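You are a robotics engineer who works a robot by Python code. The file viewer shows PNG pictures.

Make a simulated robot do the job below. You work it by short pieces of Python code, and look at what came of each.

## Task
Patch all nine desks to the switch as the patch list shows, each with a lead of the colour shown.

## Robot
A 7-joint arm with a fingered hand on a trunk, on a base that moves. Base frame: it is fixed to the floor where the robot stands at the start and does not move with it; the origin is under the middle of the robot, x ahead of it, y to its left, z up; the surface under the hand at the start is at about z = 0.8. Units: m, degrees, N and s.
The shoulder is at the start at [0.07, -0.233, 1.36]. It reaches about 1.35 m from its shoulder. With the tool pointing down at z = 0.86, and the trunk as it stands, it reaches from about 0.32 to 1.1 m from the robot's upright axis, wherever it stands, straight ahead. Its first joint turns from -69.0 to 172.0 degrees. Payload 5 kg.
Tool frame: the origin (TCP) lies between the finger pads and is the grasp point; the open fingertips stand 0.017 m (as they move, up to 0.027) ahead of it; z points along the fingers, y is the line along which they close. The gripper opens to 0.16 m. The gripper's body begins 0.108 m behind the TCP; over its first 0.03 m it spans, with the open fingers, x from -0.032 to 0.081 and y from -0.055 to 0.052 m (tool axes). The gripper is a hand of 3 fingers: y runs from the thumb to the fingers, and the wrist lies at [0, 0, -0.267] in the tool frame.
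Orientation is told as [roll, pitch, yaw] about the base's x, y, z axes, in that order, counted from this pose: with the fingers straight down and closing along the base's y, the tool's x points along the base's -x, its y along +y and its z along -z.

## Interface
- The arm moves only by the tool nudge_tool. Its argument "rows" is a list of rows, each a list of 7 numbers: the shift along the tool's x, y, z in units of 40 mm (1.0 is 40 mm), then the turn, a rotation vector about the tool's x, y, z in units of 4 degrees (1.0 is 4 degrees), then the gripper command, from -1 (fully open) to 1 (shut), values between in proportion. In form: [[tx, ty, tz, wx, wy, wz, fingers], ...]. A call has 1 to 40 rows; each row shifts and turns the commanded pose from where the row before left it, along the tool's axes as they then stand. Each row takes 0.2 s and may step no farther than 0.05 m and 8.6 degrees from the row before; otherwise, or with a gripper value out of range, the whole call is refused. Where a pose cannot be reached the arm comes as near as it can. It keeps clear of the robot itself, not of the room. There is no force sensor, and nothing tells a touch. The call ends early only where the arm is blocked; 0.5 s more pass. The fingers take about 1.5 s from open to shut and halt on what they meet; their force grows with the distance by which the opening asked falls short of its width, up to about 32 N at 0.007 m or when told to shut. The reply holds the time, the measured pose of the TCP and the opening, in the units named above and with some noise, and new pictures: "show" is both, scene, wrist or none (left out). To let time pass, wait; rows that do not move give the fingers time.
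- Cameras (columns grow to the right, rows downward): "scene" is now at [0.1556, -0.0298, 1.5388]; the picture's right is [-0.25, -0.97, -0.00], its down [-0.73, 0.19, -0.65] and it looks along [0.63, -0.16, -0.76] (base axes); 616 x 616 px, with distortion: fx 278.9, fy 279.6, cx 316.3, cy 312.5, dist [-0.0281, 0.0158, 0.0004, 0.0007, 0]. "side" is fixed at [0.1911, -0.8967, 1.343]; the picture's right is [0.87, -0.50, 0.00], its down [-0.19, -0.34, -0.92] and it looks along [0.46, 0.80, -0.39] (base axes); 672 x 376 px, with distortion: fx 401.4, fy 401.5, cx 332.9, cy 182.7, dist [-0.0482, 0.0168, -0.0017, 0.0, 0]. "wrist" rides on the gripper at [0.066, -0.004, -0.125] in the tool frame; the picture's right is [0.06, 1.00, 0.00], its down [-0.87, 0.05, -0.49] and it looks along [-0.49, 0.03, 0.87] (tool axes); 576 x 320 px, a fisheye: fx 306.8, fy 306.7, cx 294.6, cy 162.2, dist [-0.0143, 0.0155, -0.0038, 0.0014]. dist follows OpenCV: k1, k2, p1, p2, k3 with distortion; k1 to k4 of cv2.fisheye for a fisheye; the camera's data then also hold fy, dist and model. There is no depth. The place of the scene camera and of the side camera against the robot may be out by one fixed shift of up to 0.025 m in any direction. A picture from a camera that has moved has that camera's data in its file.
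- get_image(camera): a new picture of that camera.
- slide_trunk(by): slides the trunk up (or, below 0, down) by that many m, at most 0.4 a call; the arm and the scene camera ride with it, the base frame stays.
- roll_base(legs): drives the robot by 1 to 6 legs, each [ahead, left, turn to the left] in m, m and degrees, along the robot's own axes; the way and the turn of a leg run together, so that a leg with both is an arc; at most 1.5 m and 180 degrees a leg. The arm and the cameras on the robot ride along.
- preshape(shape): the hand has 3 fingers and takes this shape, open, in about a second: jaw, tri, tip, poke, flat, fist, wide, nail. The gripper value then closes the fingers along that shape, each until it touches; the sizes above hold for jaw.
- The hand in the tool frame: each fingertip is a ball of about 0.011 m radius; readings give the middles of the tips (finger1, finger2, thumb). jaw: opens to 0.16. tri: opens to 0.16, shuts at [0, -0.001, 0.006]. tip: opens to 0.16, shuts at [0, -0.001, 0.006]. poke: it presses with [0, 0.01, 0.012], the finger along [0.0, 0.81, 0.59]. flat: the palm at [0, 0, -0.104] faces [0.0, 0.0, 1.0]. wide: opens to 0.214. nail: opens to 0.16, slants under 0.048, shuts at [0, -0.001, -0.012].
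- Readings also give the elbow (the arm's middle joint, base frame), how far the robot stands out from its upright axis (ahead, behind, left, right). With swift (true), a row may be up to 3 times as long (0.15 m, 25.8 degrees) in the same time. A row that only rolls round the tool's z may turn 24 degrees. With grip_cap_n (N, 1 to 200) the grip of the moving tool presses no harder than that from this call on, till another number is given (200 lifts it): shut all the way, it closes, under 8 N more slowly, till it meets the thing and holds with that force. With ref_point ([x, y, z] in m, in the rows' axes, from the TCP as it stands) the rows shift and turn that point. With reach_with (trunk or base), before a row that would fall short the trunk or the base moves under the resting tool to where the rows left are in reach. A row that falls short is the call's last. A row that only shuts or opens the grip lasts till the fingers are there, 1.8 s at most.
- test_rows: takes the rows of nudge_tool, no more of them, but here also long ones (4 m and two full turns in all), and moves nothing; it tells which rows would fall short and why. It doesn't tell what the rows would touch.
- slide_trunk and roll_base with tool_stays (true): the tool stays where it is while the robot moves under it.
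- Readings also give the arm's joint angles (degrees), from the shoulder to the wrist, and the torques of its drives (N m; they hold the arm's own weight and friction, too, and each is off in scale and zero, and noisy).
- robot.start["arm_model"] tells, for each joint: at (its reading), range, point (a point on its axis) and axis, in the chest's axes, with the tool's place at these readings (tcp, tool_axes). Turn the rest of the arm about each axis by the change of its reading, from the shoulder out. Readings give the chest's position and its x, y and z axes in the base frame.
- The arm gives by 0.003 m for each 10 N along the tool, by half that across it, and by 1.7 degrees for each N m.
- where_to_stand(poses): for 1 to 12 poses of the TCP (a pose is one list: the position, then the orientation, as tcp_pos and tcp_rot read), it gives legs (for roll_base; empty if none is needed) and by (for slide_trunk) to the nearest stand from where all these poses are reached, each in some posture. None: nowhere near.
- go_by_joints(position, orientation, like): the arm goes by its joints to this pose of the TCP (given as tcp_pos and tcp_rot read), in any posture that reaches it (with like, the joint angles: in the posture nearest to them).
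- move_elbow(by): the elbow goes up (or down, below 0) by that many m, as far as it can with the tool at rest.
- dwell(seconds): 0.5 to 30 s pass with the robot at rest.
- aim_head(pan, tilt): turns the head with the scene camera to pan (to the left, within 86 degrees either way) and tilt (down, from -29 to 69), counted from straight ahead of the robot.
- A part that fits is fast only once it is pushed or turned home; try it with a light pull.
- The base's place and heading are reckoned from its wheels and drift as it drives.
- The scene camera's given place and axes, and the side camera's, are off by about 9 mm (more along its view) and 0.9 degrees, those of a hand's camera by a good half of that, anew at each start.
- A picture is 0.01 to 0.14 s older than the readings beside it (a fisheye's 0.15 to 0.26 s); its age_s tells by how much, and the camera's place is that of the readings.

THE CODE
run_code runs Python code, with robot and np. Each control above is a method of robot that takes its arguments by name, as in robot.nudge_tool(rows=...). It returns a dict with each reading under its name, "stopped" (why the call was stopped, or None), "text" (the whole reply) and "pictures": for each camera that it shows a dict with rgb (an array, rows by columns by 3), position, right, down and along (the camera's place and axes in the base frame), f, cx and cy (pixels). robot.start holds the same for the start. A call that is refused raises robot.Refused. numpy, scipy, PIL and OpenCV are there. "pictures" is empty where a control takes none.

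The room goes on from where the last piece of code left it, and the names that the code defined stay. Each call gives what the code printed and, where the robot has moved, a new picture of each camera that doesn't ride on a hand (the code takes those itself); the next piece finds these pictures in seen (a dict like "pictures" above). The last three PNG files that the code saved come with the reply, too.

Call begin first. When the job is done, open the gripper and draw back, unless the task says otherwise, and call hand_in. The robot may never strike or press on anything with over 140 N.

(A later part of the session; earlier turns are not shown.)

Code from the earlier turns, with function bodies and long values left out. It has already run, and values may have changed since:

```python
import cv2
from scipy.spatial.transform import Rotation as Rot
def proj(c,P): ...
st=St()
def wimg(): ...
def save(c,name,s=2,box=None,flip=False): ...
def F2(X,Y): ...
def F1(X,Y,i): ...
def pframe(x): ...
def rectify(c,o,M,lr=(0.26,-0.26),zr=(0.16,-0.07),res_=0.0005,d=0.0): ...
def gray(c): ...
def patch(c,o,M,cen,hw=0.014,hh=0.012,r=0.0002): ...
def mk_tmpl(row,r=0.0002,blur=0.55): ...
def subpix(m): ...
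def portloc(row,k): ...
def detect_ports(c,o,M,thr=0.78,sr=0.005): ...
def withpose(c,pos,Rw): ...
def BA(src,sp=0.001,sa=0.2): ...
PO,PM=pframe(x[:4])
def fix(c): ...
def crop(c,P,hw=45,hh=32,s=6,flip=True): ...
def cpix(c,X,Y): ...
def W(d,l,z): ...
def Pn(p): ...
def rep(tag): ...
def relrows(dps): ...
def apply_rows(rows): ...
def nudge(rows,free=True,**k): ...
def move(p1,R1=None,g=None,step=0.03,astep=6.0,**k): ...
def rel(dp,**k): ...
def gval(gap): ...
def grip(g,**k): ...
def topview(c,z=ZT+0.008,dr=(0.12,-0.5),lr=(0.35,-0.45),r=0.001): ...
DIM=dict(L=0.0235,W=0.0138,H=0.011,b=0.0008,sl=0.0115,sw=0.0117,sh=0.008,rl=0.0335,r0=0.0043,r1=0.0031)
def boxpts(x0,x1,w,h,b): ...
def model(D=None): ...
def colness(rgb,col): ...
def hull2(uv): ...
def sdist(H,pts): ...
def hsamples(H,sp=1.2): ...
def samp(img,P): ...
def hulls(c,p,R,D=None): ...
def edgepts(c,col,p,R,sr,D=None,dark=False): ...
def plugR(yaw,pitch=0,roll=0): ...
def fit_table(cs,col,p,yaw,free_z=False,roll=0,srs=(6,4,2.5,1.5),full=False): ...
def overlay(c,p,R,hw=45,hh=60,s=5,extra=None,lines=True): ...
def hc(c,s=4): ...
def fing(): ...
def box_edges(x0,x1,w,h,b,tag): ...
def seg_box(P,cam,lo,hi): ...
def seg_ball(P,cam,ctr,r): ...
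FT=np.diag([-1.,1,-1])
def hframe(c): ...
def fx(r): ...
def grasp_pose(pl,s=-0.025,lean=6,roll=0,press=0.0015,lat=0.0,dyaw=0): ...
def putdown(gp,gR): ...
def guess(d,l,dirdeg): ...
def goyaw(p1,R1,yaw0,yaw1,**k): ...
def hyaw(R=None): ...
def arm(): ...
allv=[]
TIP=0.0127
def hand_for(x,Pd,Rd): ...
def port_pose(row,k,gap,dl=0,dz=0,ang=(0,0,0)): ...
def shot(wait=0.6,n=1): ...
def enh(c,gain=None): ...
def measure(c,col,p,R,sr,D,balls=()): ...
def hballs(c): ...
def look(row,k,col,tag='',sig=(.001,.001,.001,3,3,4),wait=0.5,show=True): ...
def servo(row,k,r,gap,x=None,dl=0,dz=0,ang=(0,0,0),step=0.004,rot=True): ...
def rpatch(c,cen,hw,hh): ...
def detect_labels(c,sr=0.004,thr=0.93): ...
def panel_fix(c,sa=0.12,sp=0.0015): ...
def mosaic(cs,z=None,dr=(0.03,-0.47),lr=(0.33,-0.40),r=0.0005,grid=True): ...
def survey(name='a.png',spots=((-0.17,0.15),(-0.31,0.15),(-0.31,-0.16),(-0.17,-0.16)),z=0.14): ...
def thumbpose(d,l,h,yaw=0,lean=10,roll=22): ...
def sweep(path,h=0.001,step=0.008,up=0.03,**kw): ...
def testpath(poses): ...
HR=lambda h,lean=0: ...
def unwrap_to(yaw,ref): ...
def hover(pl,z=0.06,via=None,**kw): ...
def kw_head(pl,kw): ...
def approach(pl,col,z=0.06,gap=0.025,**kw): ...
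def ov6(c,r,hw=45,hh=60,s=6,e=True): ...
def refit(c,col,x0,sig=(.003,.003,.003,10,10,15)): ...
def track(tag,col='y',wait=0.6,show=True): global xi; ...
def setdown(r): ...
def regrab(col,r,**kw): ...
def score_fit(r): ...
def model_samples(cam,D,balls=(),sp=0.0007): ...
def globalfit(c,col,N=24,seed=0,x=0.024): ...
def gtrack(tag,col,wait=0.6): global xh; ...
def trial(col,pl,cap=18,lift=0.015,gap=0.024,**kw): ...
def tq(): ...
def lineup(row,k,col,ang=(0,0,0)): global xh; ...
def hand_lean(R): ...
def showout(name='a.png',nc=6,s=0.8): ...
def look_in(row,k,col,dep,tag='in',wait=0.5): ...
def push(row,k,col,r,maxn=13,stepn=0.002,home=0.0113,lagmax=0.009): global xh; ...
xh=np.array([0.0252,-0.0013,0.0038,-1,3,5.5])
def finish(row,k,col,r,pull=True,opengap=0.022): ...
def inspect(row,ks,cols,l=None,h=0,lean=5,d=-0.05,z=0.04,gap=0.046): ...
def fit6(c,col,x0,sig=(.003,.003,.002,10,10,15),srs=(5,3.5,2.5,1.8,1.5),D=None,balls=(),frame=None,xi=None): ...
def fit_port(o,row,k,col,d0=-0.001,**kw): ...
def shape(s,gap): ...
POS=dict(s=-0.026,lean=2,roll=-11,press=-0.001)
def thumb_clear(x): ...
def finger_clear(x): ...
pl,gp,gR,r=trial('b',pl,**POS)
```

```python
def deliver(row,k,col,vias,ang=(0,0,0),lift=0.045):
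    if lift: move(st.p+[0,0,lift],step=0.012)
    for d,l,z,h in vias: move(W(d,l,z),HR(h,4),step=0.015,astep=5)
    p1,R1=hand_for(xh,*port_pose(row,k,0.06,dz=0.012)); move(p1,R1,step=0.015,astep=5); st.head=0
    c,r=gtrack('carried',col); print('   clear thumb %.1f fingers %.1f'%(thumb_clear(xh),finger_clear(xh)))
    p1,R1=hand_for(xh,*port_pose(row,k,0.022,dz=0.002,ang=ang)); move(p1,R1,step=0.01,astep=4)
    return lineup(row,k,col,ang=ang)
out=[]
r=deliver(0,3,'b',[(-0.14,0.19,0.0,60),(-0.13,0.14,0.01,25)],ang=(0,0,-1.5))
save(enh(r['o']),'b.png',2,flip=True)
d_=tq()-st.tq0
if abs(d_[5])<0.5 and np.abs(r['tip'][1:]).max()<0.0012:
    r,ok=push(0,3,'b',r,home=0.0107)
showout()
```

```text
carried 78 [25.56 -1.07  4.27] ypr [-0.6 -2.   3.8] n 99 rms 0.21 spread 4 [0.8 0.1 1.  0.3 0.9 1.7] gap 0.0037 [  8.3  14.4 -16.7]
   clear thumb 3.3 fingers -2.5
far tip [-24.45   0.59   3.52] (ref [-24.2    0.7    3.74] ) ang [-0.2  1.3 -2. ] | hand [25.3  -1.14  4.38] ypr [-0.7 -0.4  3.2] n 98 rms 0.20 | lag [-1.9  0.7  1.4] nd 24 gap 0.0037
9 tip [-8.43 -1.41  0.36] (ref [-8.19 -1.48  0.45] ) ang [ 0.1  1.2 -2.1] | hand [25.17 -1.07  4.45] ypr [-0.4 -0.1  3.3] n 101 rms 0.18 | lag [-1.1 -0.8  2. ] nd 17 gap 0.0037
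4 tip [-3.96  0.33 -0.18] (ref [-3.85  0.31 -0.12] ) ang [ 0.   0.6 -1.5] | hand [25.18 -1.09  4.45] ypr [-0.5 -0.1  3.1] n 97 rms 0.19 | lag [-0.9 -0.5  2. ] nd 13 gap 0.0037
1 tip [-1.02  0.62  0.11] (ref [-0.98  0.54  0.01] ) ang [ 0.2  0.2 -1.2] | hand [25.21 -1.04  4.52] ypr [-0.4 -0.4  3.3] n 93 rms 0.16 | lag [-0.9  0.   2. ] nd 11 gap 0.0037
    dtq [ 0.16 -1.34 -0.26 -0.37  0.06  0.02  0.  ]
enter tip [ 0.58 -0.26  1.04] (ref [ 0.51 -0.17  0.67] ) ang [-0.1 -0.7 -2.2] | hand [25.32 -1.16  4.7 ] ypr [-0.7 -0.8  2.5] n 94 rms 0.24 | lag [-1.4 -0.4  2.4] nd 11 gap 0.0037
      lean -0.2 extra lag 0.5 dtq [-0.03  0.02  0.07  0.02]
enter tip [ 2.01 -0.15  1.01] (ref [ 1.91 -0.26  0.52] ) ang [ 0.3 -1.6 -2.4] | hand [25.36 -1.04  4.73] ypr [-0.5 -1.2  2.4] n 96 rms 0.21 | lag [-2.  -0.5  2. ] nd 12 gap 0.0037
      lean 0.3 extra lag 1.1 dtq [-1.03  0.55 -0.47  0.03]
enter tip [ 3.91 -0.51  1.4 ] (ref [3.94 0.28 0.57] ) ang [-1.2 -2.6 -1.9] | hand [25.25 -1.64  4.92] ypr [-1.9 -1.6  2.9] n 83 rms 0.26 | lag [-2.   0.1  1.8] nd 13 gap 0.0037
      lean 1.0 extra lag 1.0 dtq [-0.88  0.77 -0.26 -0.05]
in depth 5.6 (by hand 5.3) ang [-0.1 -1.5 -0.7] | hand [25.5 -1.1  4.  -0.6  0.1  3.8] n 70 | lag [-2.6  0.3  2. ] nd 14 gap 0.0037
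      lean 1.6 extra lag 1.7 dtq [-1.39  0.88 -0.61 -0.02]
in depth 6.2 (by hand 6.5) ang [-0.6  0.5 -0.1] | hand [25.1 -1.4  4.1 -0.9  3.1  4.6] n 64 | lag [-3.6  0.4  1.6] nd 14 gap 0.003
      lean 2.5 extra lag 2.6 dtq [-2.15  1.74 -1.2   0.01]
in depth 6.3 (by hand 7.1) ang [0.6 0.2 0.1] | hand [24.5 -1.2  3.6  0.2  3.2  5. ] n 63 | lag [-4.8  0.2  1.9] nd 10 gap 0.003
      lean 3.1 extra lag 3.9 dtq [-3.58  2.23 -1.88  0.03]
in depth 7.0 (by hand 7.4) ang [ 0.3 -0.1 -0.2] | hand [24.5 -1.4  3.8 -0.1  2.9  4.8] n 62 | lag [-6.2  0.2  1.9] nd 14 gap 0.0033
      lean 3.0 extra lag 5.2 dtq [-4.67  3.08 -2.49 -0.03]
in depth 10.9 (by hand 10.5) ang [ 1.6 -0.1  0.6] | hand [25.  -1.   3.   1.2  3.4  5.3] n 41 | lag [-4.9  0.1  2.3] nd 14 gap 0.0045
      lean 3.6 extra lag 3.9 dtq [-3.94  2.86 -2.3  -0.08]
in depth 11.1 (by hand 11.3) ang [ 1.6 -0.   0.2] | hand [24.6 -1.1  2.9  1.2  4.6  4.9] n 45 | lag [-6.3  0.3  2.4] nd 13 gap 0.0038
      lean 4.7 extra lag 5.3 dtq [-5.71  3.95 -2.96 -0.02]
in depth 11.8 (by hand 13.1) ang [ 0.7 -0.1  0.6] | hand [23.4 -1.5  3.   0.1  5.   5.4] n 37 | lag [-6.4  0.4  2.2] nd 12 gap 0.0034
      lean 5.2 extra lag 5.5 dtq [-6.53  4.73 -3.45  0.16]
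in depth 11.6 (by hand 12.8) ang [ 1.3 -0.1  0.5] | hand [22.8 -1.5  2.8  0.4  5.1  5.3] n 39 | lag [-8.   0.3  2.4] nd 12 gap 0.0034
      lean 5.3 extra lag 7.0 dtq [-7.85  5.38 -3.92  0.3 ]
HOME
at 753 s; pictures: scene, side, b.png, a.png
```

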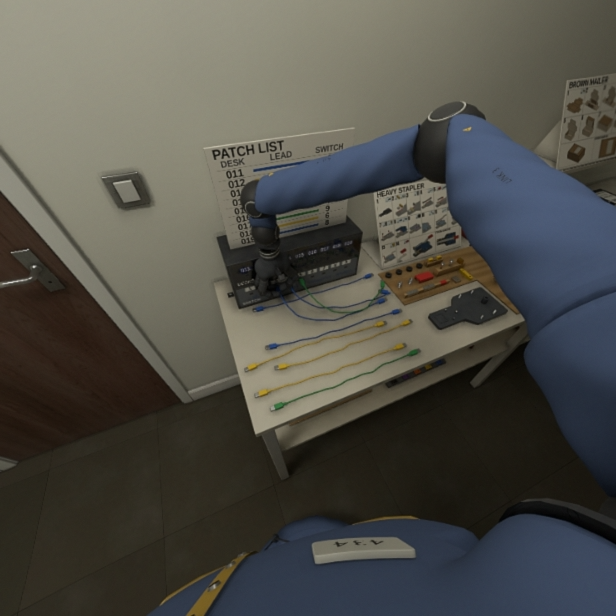

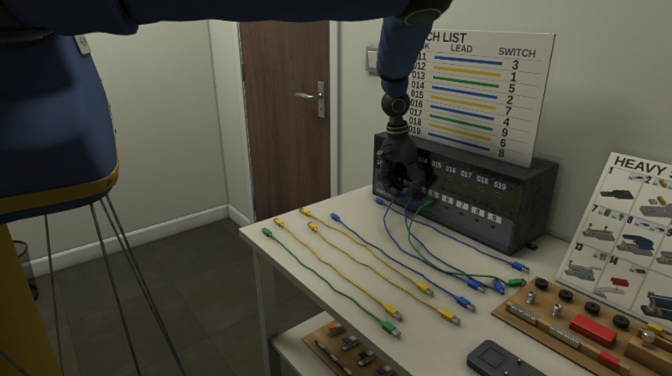

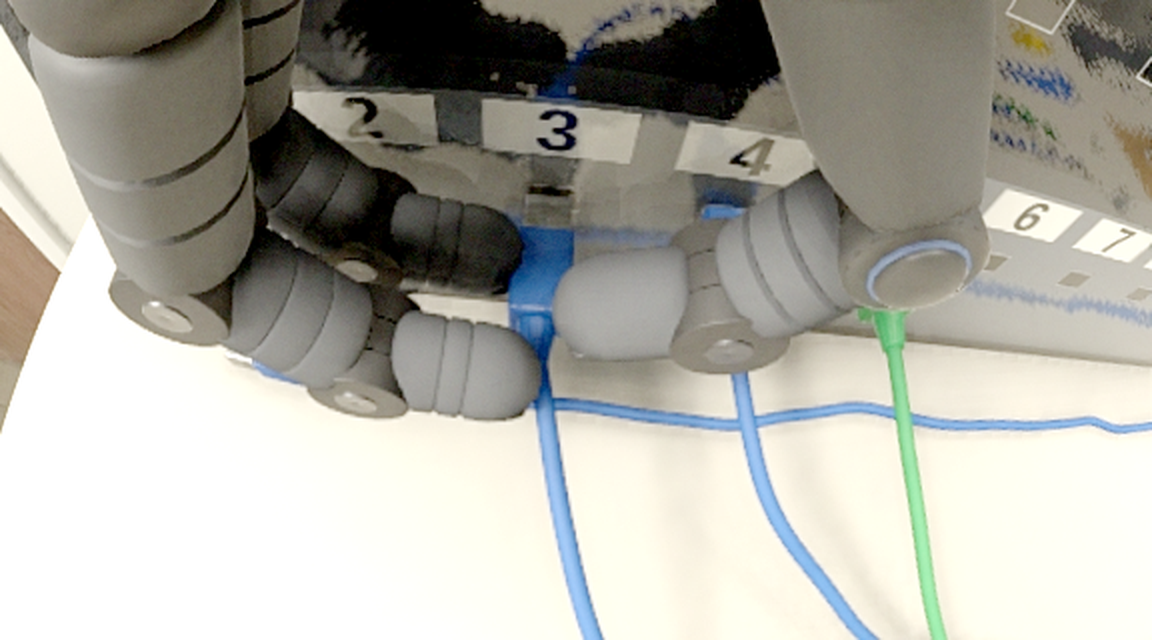

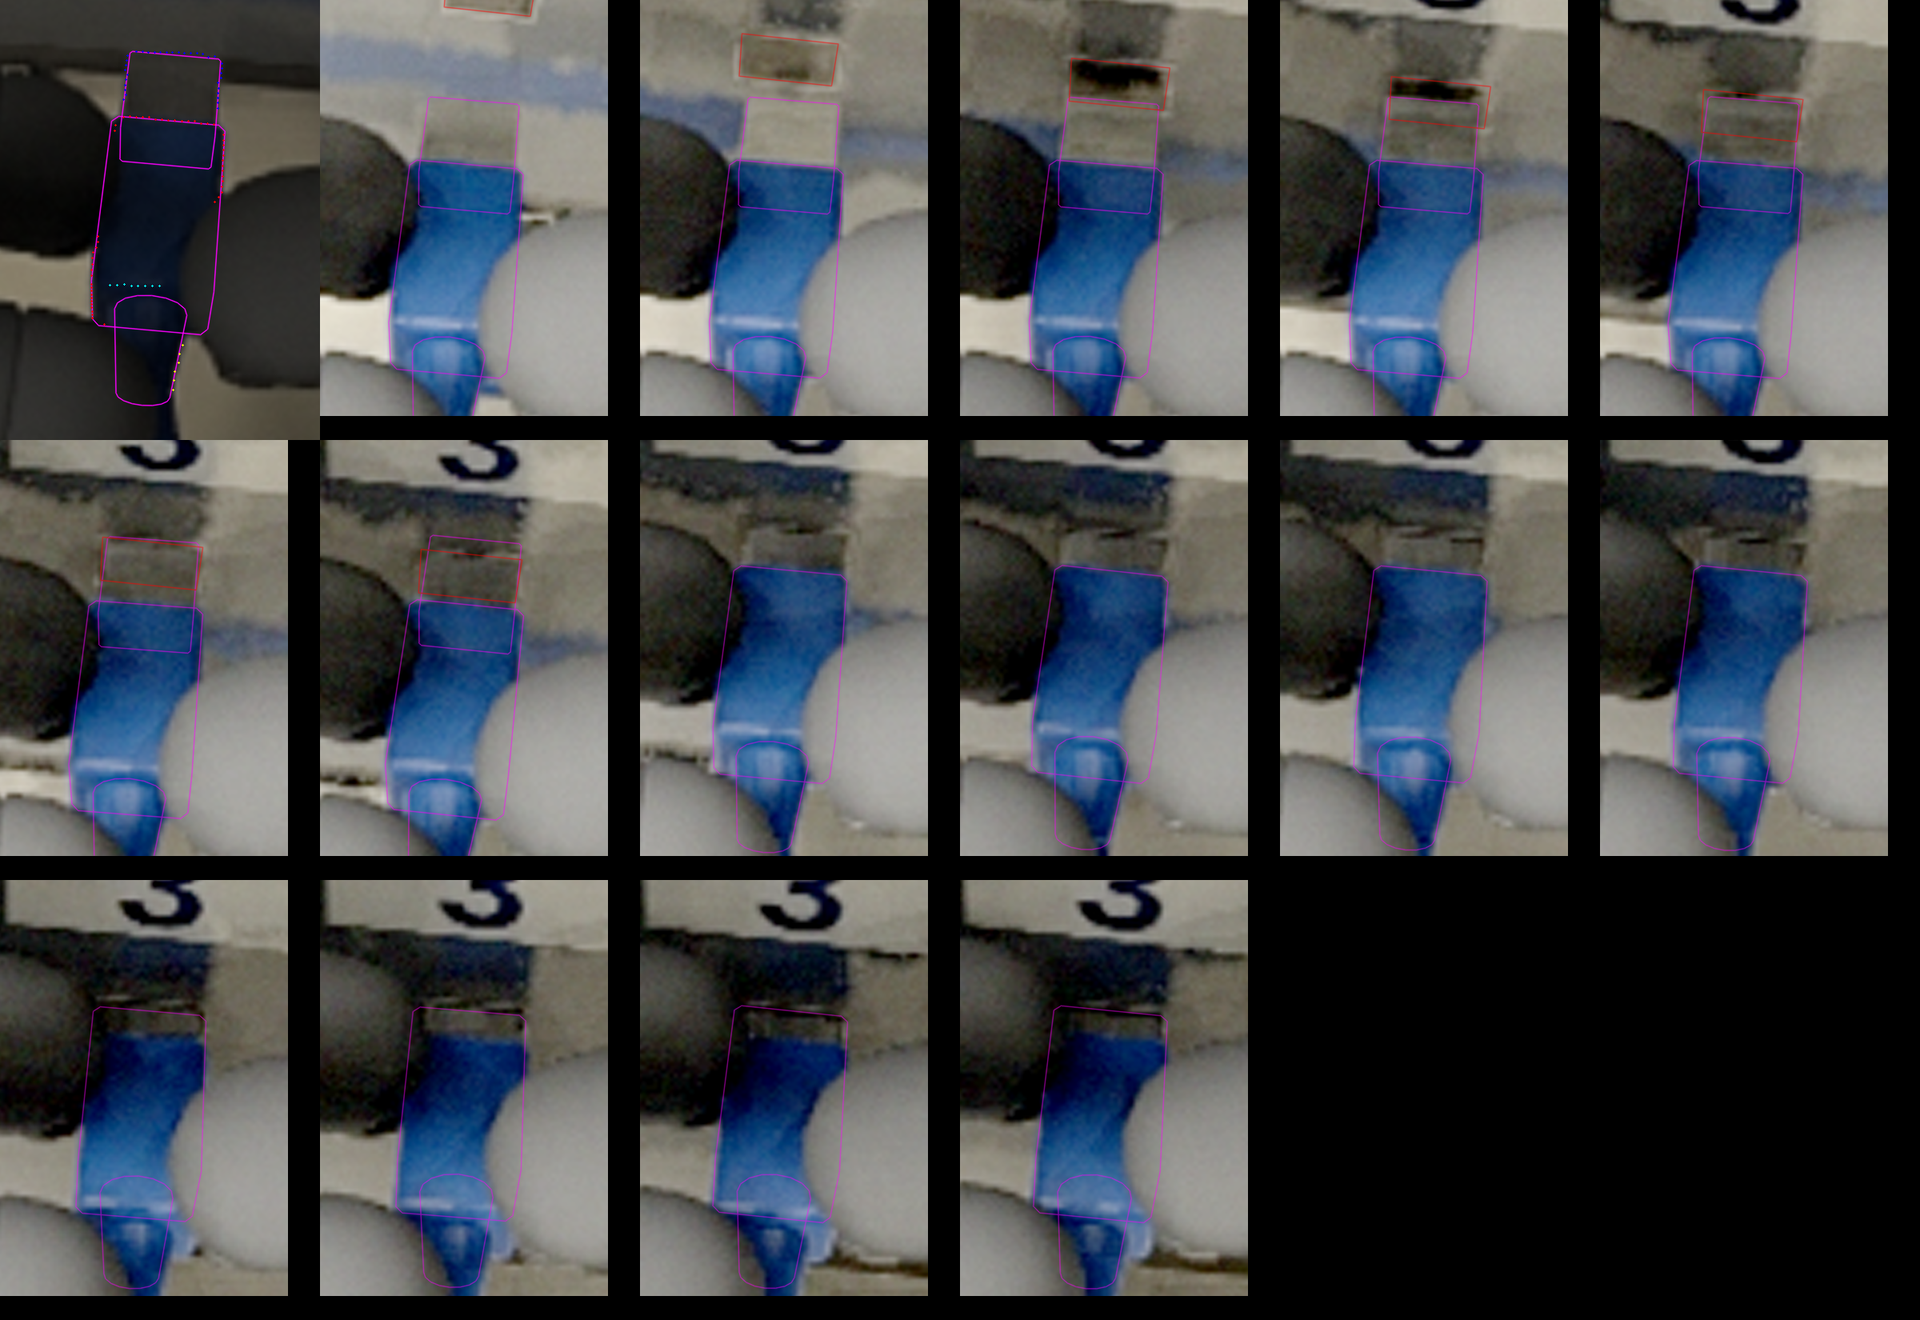

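```python
def depth_fit(o,row,k,col,ds):
    best=None
    for d in ds:
        q=fit6(o,col,[d-TIP,0,0,0,-0.5,0],sig=(.003,.0005,.0003,2,1.5,2),frame=(PO+PM@portloc(row,k),PM),balls=hballs(o),D=dict(DIM,sl=-0.0015),srs=(3,2,1.5))
        if q is None: continue
        # colour evidence: boot colour just behind the front edge, none just ahead of it
        cn=o.setdefault('cn'+col,colness(o['rgb'],col)); ys=np.linspace(-0.003,0.004,6)
        f=lambda s: samp(cn,proj(o,q['p']+np.c_[np.full(6,s),ys,np.full(6,0.0056)]@q['R'].T)).mean()
        ref=max(f(-0.008),f(-0.012),4); q['edge']=(min(f(-0.002),ref)-max(f(0.0015),0))/ref
        q['score']=score_fit(q)+40*q['edge']
        if best is None or q['score']>best['score']: best=q
    return best
def look_in(row,k,col,dep,tag='in',wait=0.5):
    c=shot(wait); allv.append(c); o=panel_fix(c)
    if o is None: print('  (no panel fix)'); o=c; o['nd']=0
    F=o['R']@FT; tip0=Pn(o['tcp']+F@(xh[:3]+plugR(*xh[3:])@[TIP,0,0]))-portloc(row,k)
    d0=min(tip0[0],0.0122) if dep is None else dep
    q=depth_fit(o,row,k,col,[d0,d0-0.002,d0-0.004,d0-0.006,min(d0+0.002,0.0125)])
    tip=q['x'][:3]+plugR(*q['x'][3:])@[TIP,0,0]; ang=q['x'][3:].copy()
    xx=np.r_[F.T@(q['p']-o['tcp']),Rot.from_matrix(F.T@q['R']).as_euler('xyz',degrees=True)[::-1]]
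    print(tag,'depth %.1f (by hand %.1f)'%(tip[0]*1000,tip0[0]*1000),'ang',np.round(ang,1),'| hand',np.round(xx*[1e3,1e3,1e3,1,1,1],1),'n',q['n'],'edge %.1f'%q['edge'],'| lag',np.round((o['tcp']-st.p)@PM*1000,1),'gap',st.r['finger_gap'])
    q.update(tip=tip,tip0=tip0,ang=ang,o=o,x=xx)
    d=dict(o); d['rgb']=enh(o); pc=q['p']+q['R']@[0.003,0,0]; im=np.ascontiguousarray(overlay(d,pc,q['R'],36,52,5,lines=False)[::-1,::-1]); u,v=proj(o,pc+q['R']@[-0.011,0,0])[0]; im2=im.copy()
    for H in hulls(o,q['p'],q['R'])[:2]: cv2.polylines(im2,[np.round((H-[u-36,v-52])*5*16).astype(np.int32)],True,(255,0,255),1,cv2.LINE_AA,4)
    out.append(cv2.addWeighted(im,0.5,im2,0.5,0)[::-1,::-1])
    return q
out=[]
rel((-0.0075,0,0),free=False,step=0.003); r=look_in(0,3,'b',None,'relaxed')
grip(gval(0.021),free=False); r=look_in(0,3,'b',0.010,'open'); showout(s=1.2)
```

```text
relaxed depth 7.1 (by hand 11.6) ang [ 1.1 -0.9 -0.1] | hand [18.9 -1.5  3.   0.3  4.3  4.8] n 55 edge 0.8 | lag [-1.1  0.1  2.7] gap 0.0029
open depth 7.0 (by hand 10.5) ang [ 0.4 -1.   0.6] | hand [20.  -1.1  3.4 -0.   4.2  5.4] n 124 edge 0.8 | lag [-2.3 -0.3  2.2] gap 0.0219
at 756 s; pictures: scene, side, a.png
```

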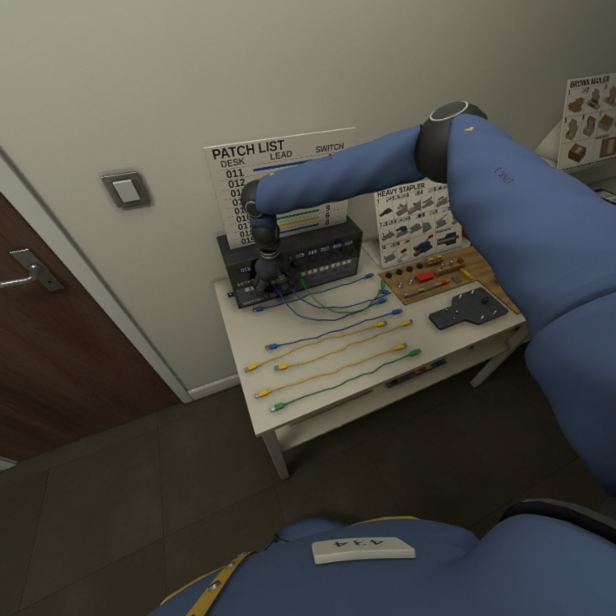

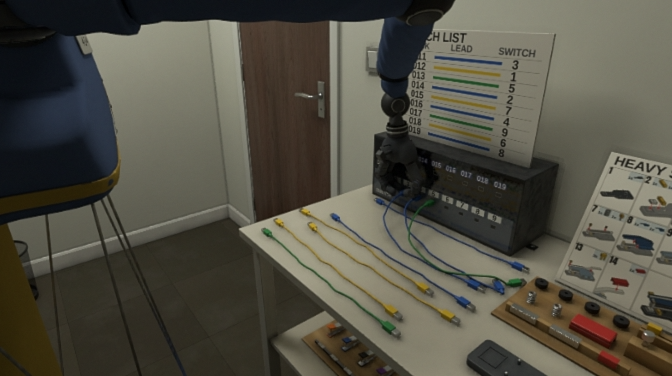

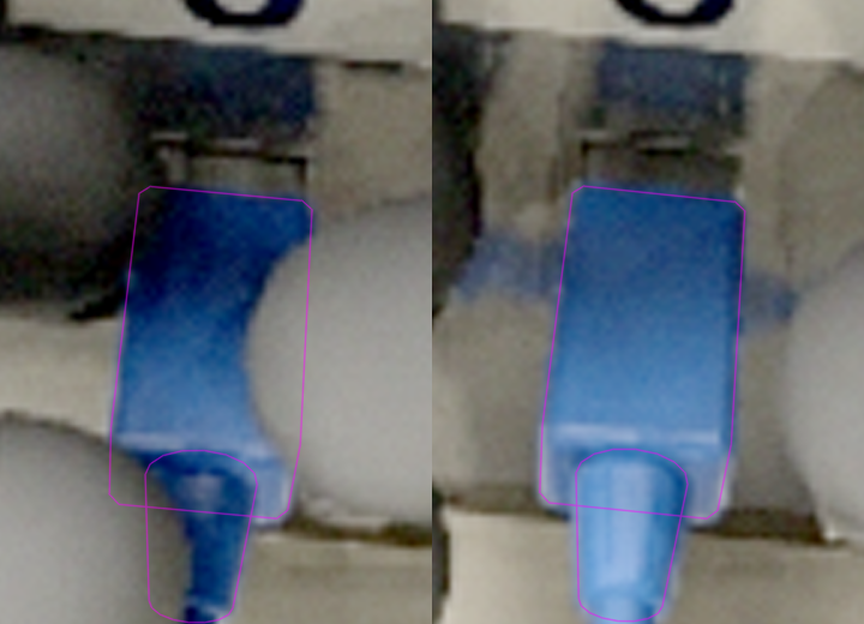

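```python
def regrip(row,k,col,r,x=(0.027,-0.001,0.004,0,5,7),cap=25):
    global xh
    x=np.array(x,float); o=r['o']
    Pd=PO+PM@(portloc(row,k)+[r['tip'][0]-TIP,0,0]); p1,R1=hand_for(x,Pd,PM)
    move(st.p+(p1-o['tcp']),R1@o['R'].T@st.R,step=0.004,astep=2,free=False); xh=x.copy()
    r=look_in(row,k,col,None,'placed'); o=r['o']
    e=(r['x']-x)[:3]; e[0]=0
    if np.abs(e).max()>0.0006: move(st.p+o['R']@FT@e,free=False); r=look_in(row,k,col,None,'placed')
    st.lag0=(r['o']['tcp']-st.p)@PM; st.tq0=tq()
    grip(1.0,grip_cap_n=cap,free=False); r=look_in(row,k,col,None,'gripped',wait=1.0); xh=r['x'].copy()
    return r
def push(row,k,col,r,maxn=14,stepn=0.002,home=0.0106,lagmax=0.0105):
    global xh
    x_start=xh[0]
    for i in range(maxn):
        o=r['o']; lean=hand_lean(o['R']); face=-Pn(o['tcp'])[0]-stepn
        if r['tip'][0]>0.0105: face=max(face,xh[0]-0.0005)
        need=np.degrees(np.arctan2(0.0362-face,0.135)) if row==0 else np.degrees(np.arctan2(0.0285-face,0.06))
        dlean=float(np.clip(need-lean,0,1.5))
        piv=r['p']+r['R']@[-0.012,0,0]; dR=PM@plugR(0,-dlean,0)@PM.T
        d=np.array([stepn,0,0.])
        if r['tip'][0]<0.0: d[1:]-=np.clip(0.5*(r['tip']+r['tip0'])[1:],-.0008,.0008)*0.6
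        move(st.p+(dR-np.eye(3))@(o['tcp']-piv)+PM@d,dR@st.R,free=False)
        inside=r['tip0'][0]>0.002
        r=look_in(row,k,col,None) if inside else look(row,k,col,'enter'); lag=-((r['o']['tcp']-st.p)@PM-st.lag0)[0]
        print('      lean %.1f extra lag %.1f dtq'%(hand_lean(r['o']['R']),lag*1000),np.round(tq()-st.tq0,2)[3:])
        if inside and r['n']>30: xh=0.5*(xh+r['x'])
        dep=r['tip'][0] if inside else r['tip0'][0]
        if dep<0.003 and lag>0.0028: print('MISSED ENTRY'); return r,'miss'
        if dep>=home and lag>0.0065 and r['edge']>0.3: print('HOME'); return r,'home'
        if inside and x_start-r['x'][0]>0.003: print('SLIPPED'); return r,'slip'
        if lag>lagmax: print('STUCK'); return r,'stuck'
    return r,'steps'
out=[]
r=regrip(0,3,'b',r)
r,ok=push(0,3,'b',r); showout()
```

```text
placed depth 7.1 (by hand 8.3) ang [ 0.5 -0.2  0.4] | hand [25.9 -0.7  4.3  0.6  4.9  7.1] n 120 edge 1.0 | lag [-1.  -0.6  2.1] gap 0.021
gripped depth 7.7 (by hand 7.5) ang [-1.1 -1.4 -0.6] | hand [27.2 -0.8  3.9 -1.2  3.7  6.1] n 65 edge 1.0 | lag [-1.8 -0.2  2.5] gap 0.0038
in depth 7.8 (by hand 7.8) ang [-1.2 -1.1 -0.5] | hand [27.1 -0.8  3.8 -1.3  4.   6.3] n 66 edge 1.0 | lag [-3.6 -0.2  2.6] gap 0.0037
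      lean 4.9 extra lag 2.7 dtq [-2.82  0.87 -1.27  0.02]
in depth 7.7 (by hand 8.1) ang [-1.3 -0.9 -1. ] | hand [26.8 -0.9  3.8 -1.4  4.2  5.7] n 66 edge 1.0 | lag [-5.4 -0.   2.6] gap 0.0037
      lean 4.9 extra lag 4.4 dtq [-3.87  2.18 -2.05  0.11]
in depth 8.0 (by hand 8.5) ang [-1.6 -1.4 -0.6] | hand [26.5 -1.   3.9 -1.8  3.8  6.2] n 64 edge 1.0 | lag [-6.8  0.1  2.5] gap 0.0037
      lean 4.9 extra lag 5.8 dtq [-5.96  3.71 -3.12 -0.03]
in depth 8.1 (by hand 8.7) ang [-1.4 -1.2 -0.2] | hand [26.2 -1.1  4.3 -1.6  4.   6.5] n 63 edge 1.0 | lag [-8.3  0.1  2.1] gap 0.0038
      lean 5.0 extra lag 7.3 dtq [-7.74  4.55 -3.83  0.03]
in depth 12.4 (by hand 12.8) ang [-0.7 -1.1 -1.5] | hand [26.1 -0.7  4.7 -0.8  4.2  5.4] n 68 edge 0.9 | lag [-5.9 -0.3  1.7] gap 0.0038
      lean 5.2 extra lag 4.9 dtq [-6.61  3.76 -3.08  0.05]
in depth 12.5 (by hand 12.9) ang [-0.9 -1.  -1.4] | hand [25.9 -0.8  4.7 -1.   4.2  5.5] n 65 edge 0.9 | lag [-7.6 -0.4  1.6] gap 0.0042
      lean 5.1 extra lag 6.6 dtq [-8.22  5.58 -4.31  0.12]
HOME
at 765 s; pictures: scene, side, a.png
```

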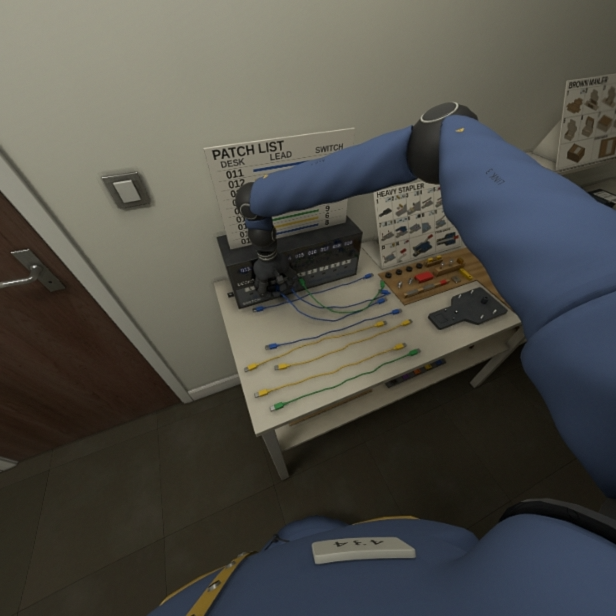

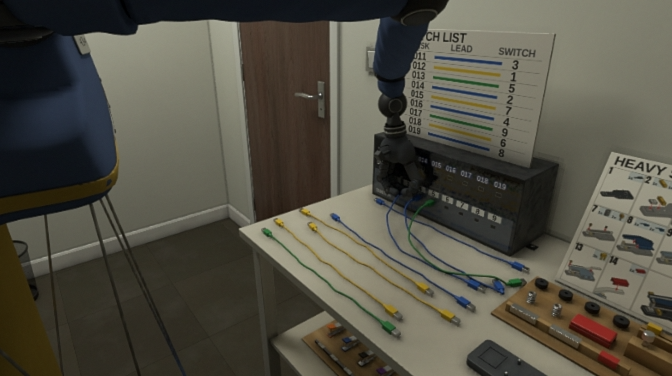

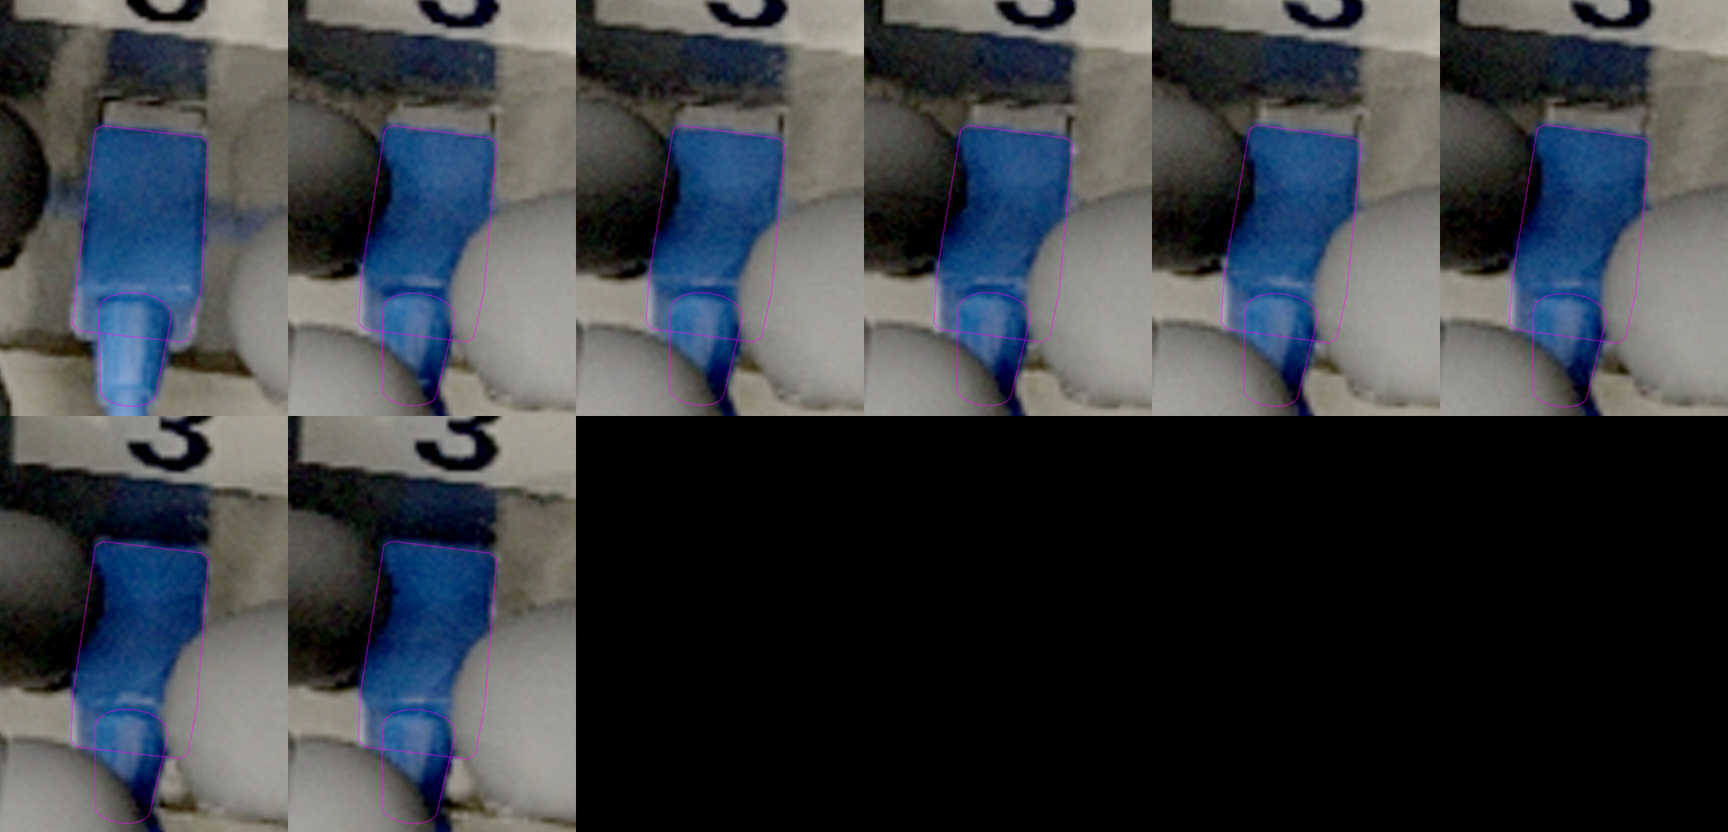

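```python
out=[]
finish(0,3,'b',r,pull=False)
for l in (0.069,0.023):
    o=inspect(0,[3,4,5],'bbg',l=l,gap=0.14,lean=0,d=-0.045,z=0.035)
save(enh(o),'b.png',2,flip=True)
showout(nc=7,s=0.75)
```

```text
open depth 12.2 (by hand 12.1) ang [ 0.1 -0.8 -1.3] | hand [26.2 -1.5  4.9 -0.1  4.2  5.7] n 119 edge 0.8 | lag [-1.6  0.4  1.5] gap 0.0237
port 0 3 boot face [-0.61  0.03  0.03] ypr [-0.2 -1.2 -1.8] n 123 rms 0.20
port 0 4 boot face [-0.89 -0.08  0.01] ypr [-0.  -0.8  0.5] n 125 rms 0.21
port 0 5 boot face [-0.77 -0.03  0.02] ypr [-0.4 -1.7 -0.9] n 160 rms 0.24
port 0 3 boot face [-0.63  0.26  0.06] ypr [ 0.2 -1.3 -2.9] n 131 rms 0.24
port 0 4 boot face [-1.14 -0.13  0.  ] ypr [ 0.4 -1.   0.8] n 118 rms 0.20
port 0 5 boot face [-0.67  0.02  0.02] ypr [-0.  -1.6  0.4] n 124 rms 0.20
at 773 s; pictures: scene, side, b.png, a.png
```

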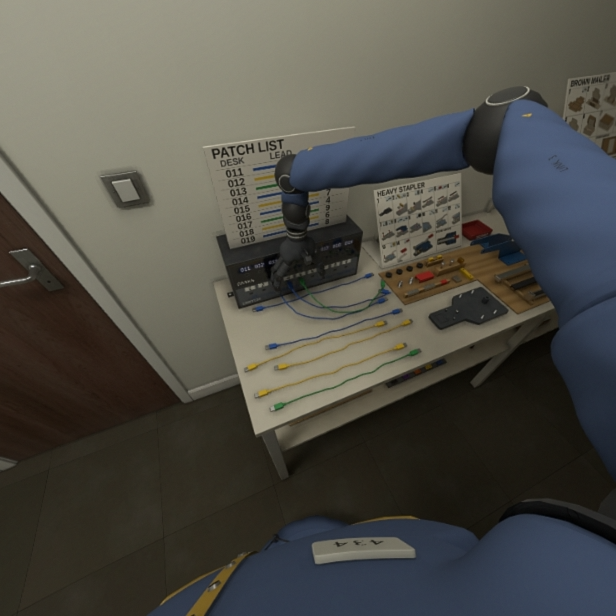

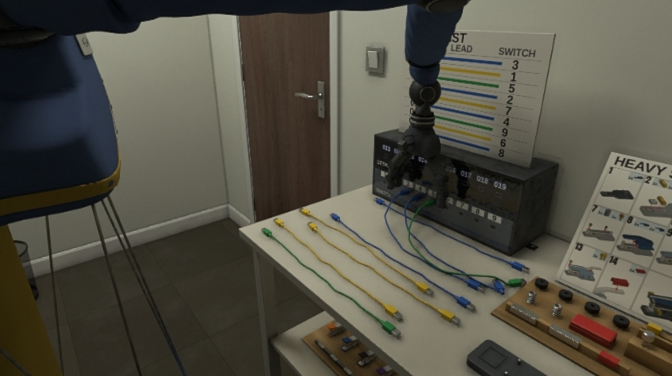

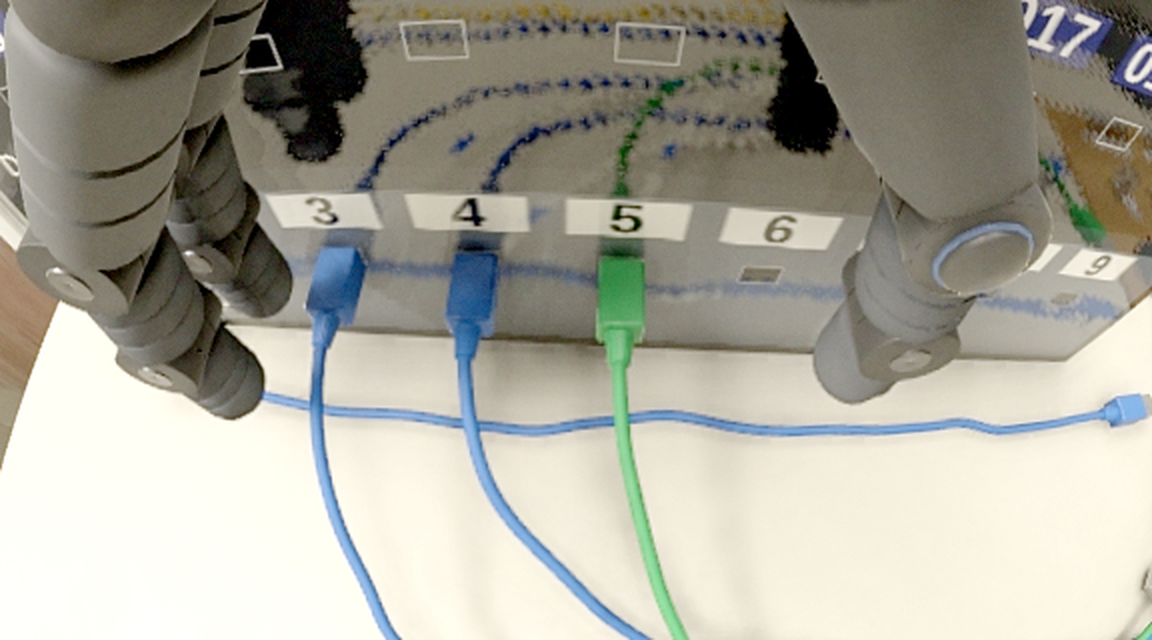

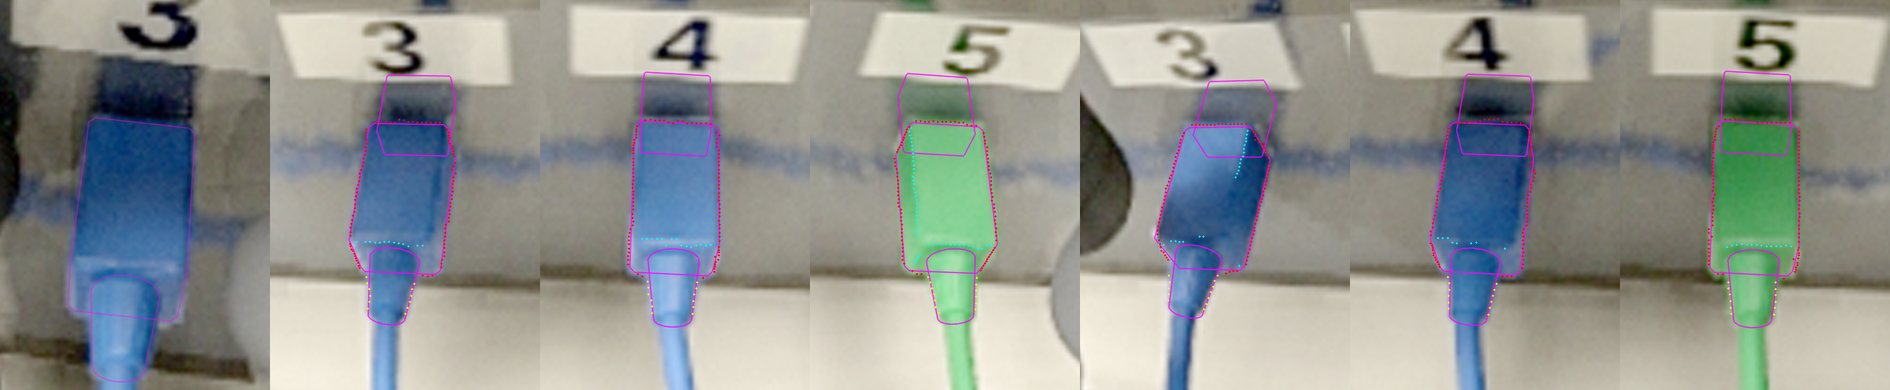

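```python
move(W(-0.12,0.05,0.08),HR(0,5),g=gval(0.10))
move(*thumbpose(-0.22,0.175,0.10),step=0.04)
sweep([(-0.2205,0.168),(-0.170,0.170)])
move(W(-0.17,0.18,0.03),HR(0,0),g=gval(0.03)); st.head=0
pl=approach(guess(-0.153,0.172,75),'b',**POS); save(st.c,'b.png',2,flip=True)
```

```text
found [-0.1468  0.1757 -0.054 ] 68.1 109 0.19
at 788 s; pictures: scene, side, b.png
```

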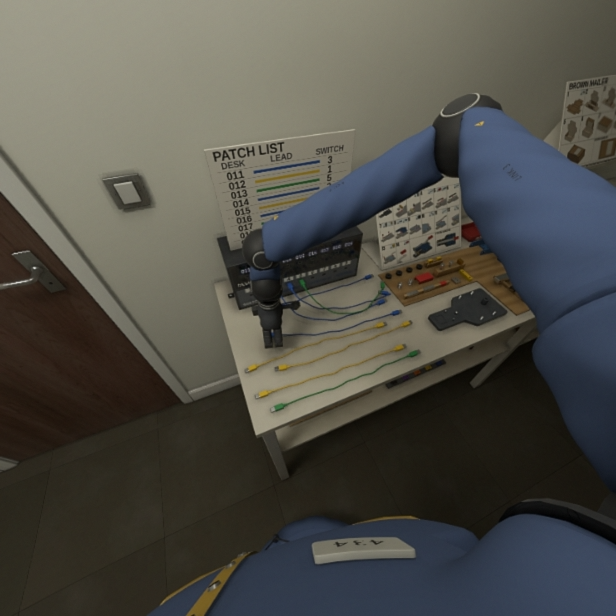

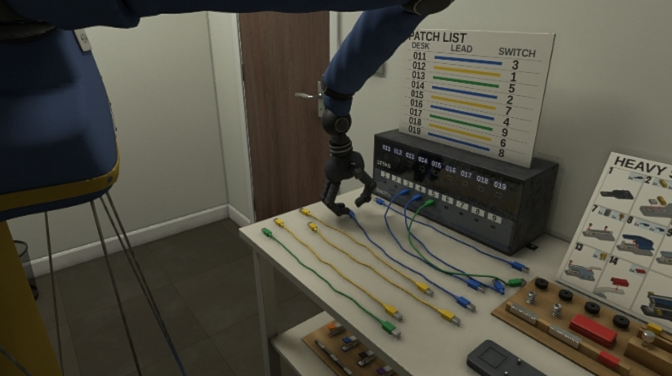

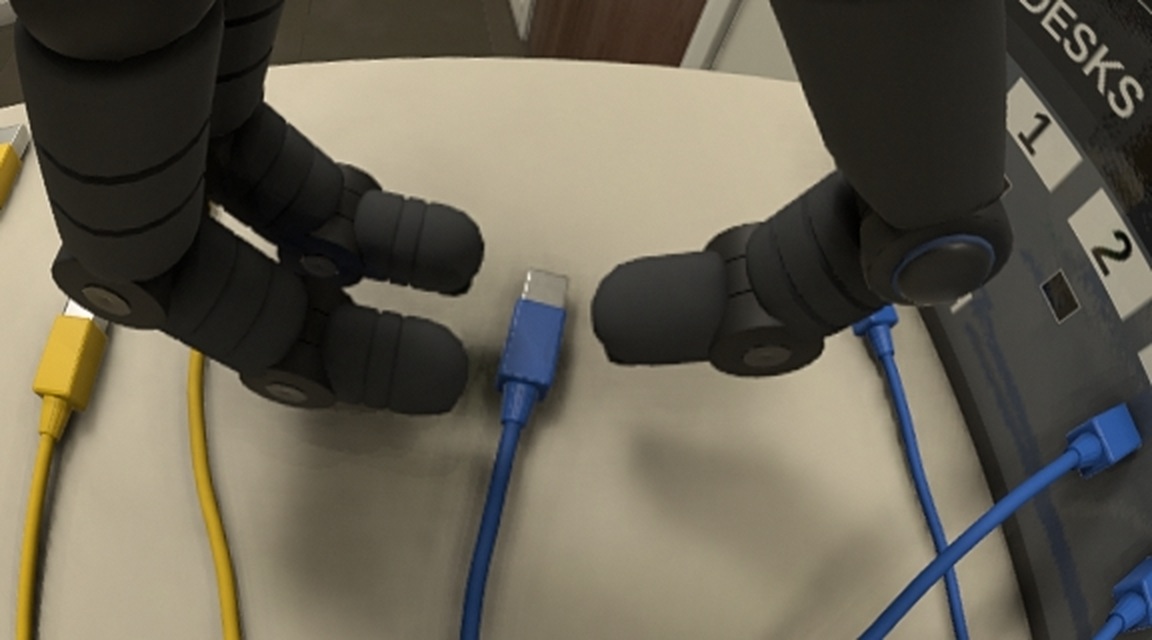

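```python
def relax(r):
    lag=-((r['o']['tcp']-st.p)@PM-st.lag0)[0]; rel((-lag,0,0),free=False,step=0.003)
def to_catch(row,k,col,r):
    for i in range(6):
        r,ok=push(row,k,col,r,maxn=1)
        if ok!='steps': return r,ok
        if 'edge' in r and r['tip'][0]>0.005: return r,'catch'
    return r,'steps'
def plug_in(row,k,col,r,rx=(0.0275,-0.001,0.004,0,5,7),two=True):
    d_=tq()-st.tq0
    if abs(d_[5])>0.5 or np.abs(0.5*(r['tip']+r['tip0'])[1:]).max()>0.0013: print('NOT LINED UP'); return r,'no'
    r,ok=to_catch(row,k,col,r) if two else push(row,k,col,r)
    for i in range(2):
        if ok in('catch','slip') and r['tip'][0]>0.0045:
            relax(r); grip(gval(0.021),free=False); r=look_in(row,k,col,r['tip'][0]+0.002,'open')
            r=regrip(row,k,col,r,x=rx); r,ok=push(row,k,col,r,home=0.011)
    if ok=='home': finish(row,k,col,r,pull=False)
    return r,ok
out=[]
pl,gp,gR,r=trial('b',pl,cap=20,**POS); print('clear thumb %.1f fingers %.1f'%(thumb_clear(xh),finger_clear(xh)))
if thumb_clear(xh)>0.3 and abs(xh[5])<10 and r['score']>55:
    r=deliver(0,2,'b',[(-0.13,0.16,0.0,35)],ang=(0,0,-1.2))
    r,ok=plug_in(0,2,'b',r)
showout(nc=8,s=0.6)
```

```text
[ 0.8 -0.3  1.8] 0.0239 [[14.8, 21.9, -11.7], [-14.8, 22.3, -12.2], [-0.2, -24.1, -13.7]]
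open [24.27  0.54  3.67] ypr [-0.1  1.9 10.7] n 159 rms 0.20
firm 77 [24.67 -1.06  5.47] ypr [0.1 0.7 1.9] n 105 rms 0.23 spread 2 [0.3 0.  0.3 0.1 0.2 0.8] gap 0.0043 [  6.9  14.4 -17.2]
clear thumb -0.4 fingers -2.8
at 796 s; pictures: scene, side, a.png
```

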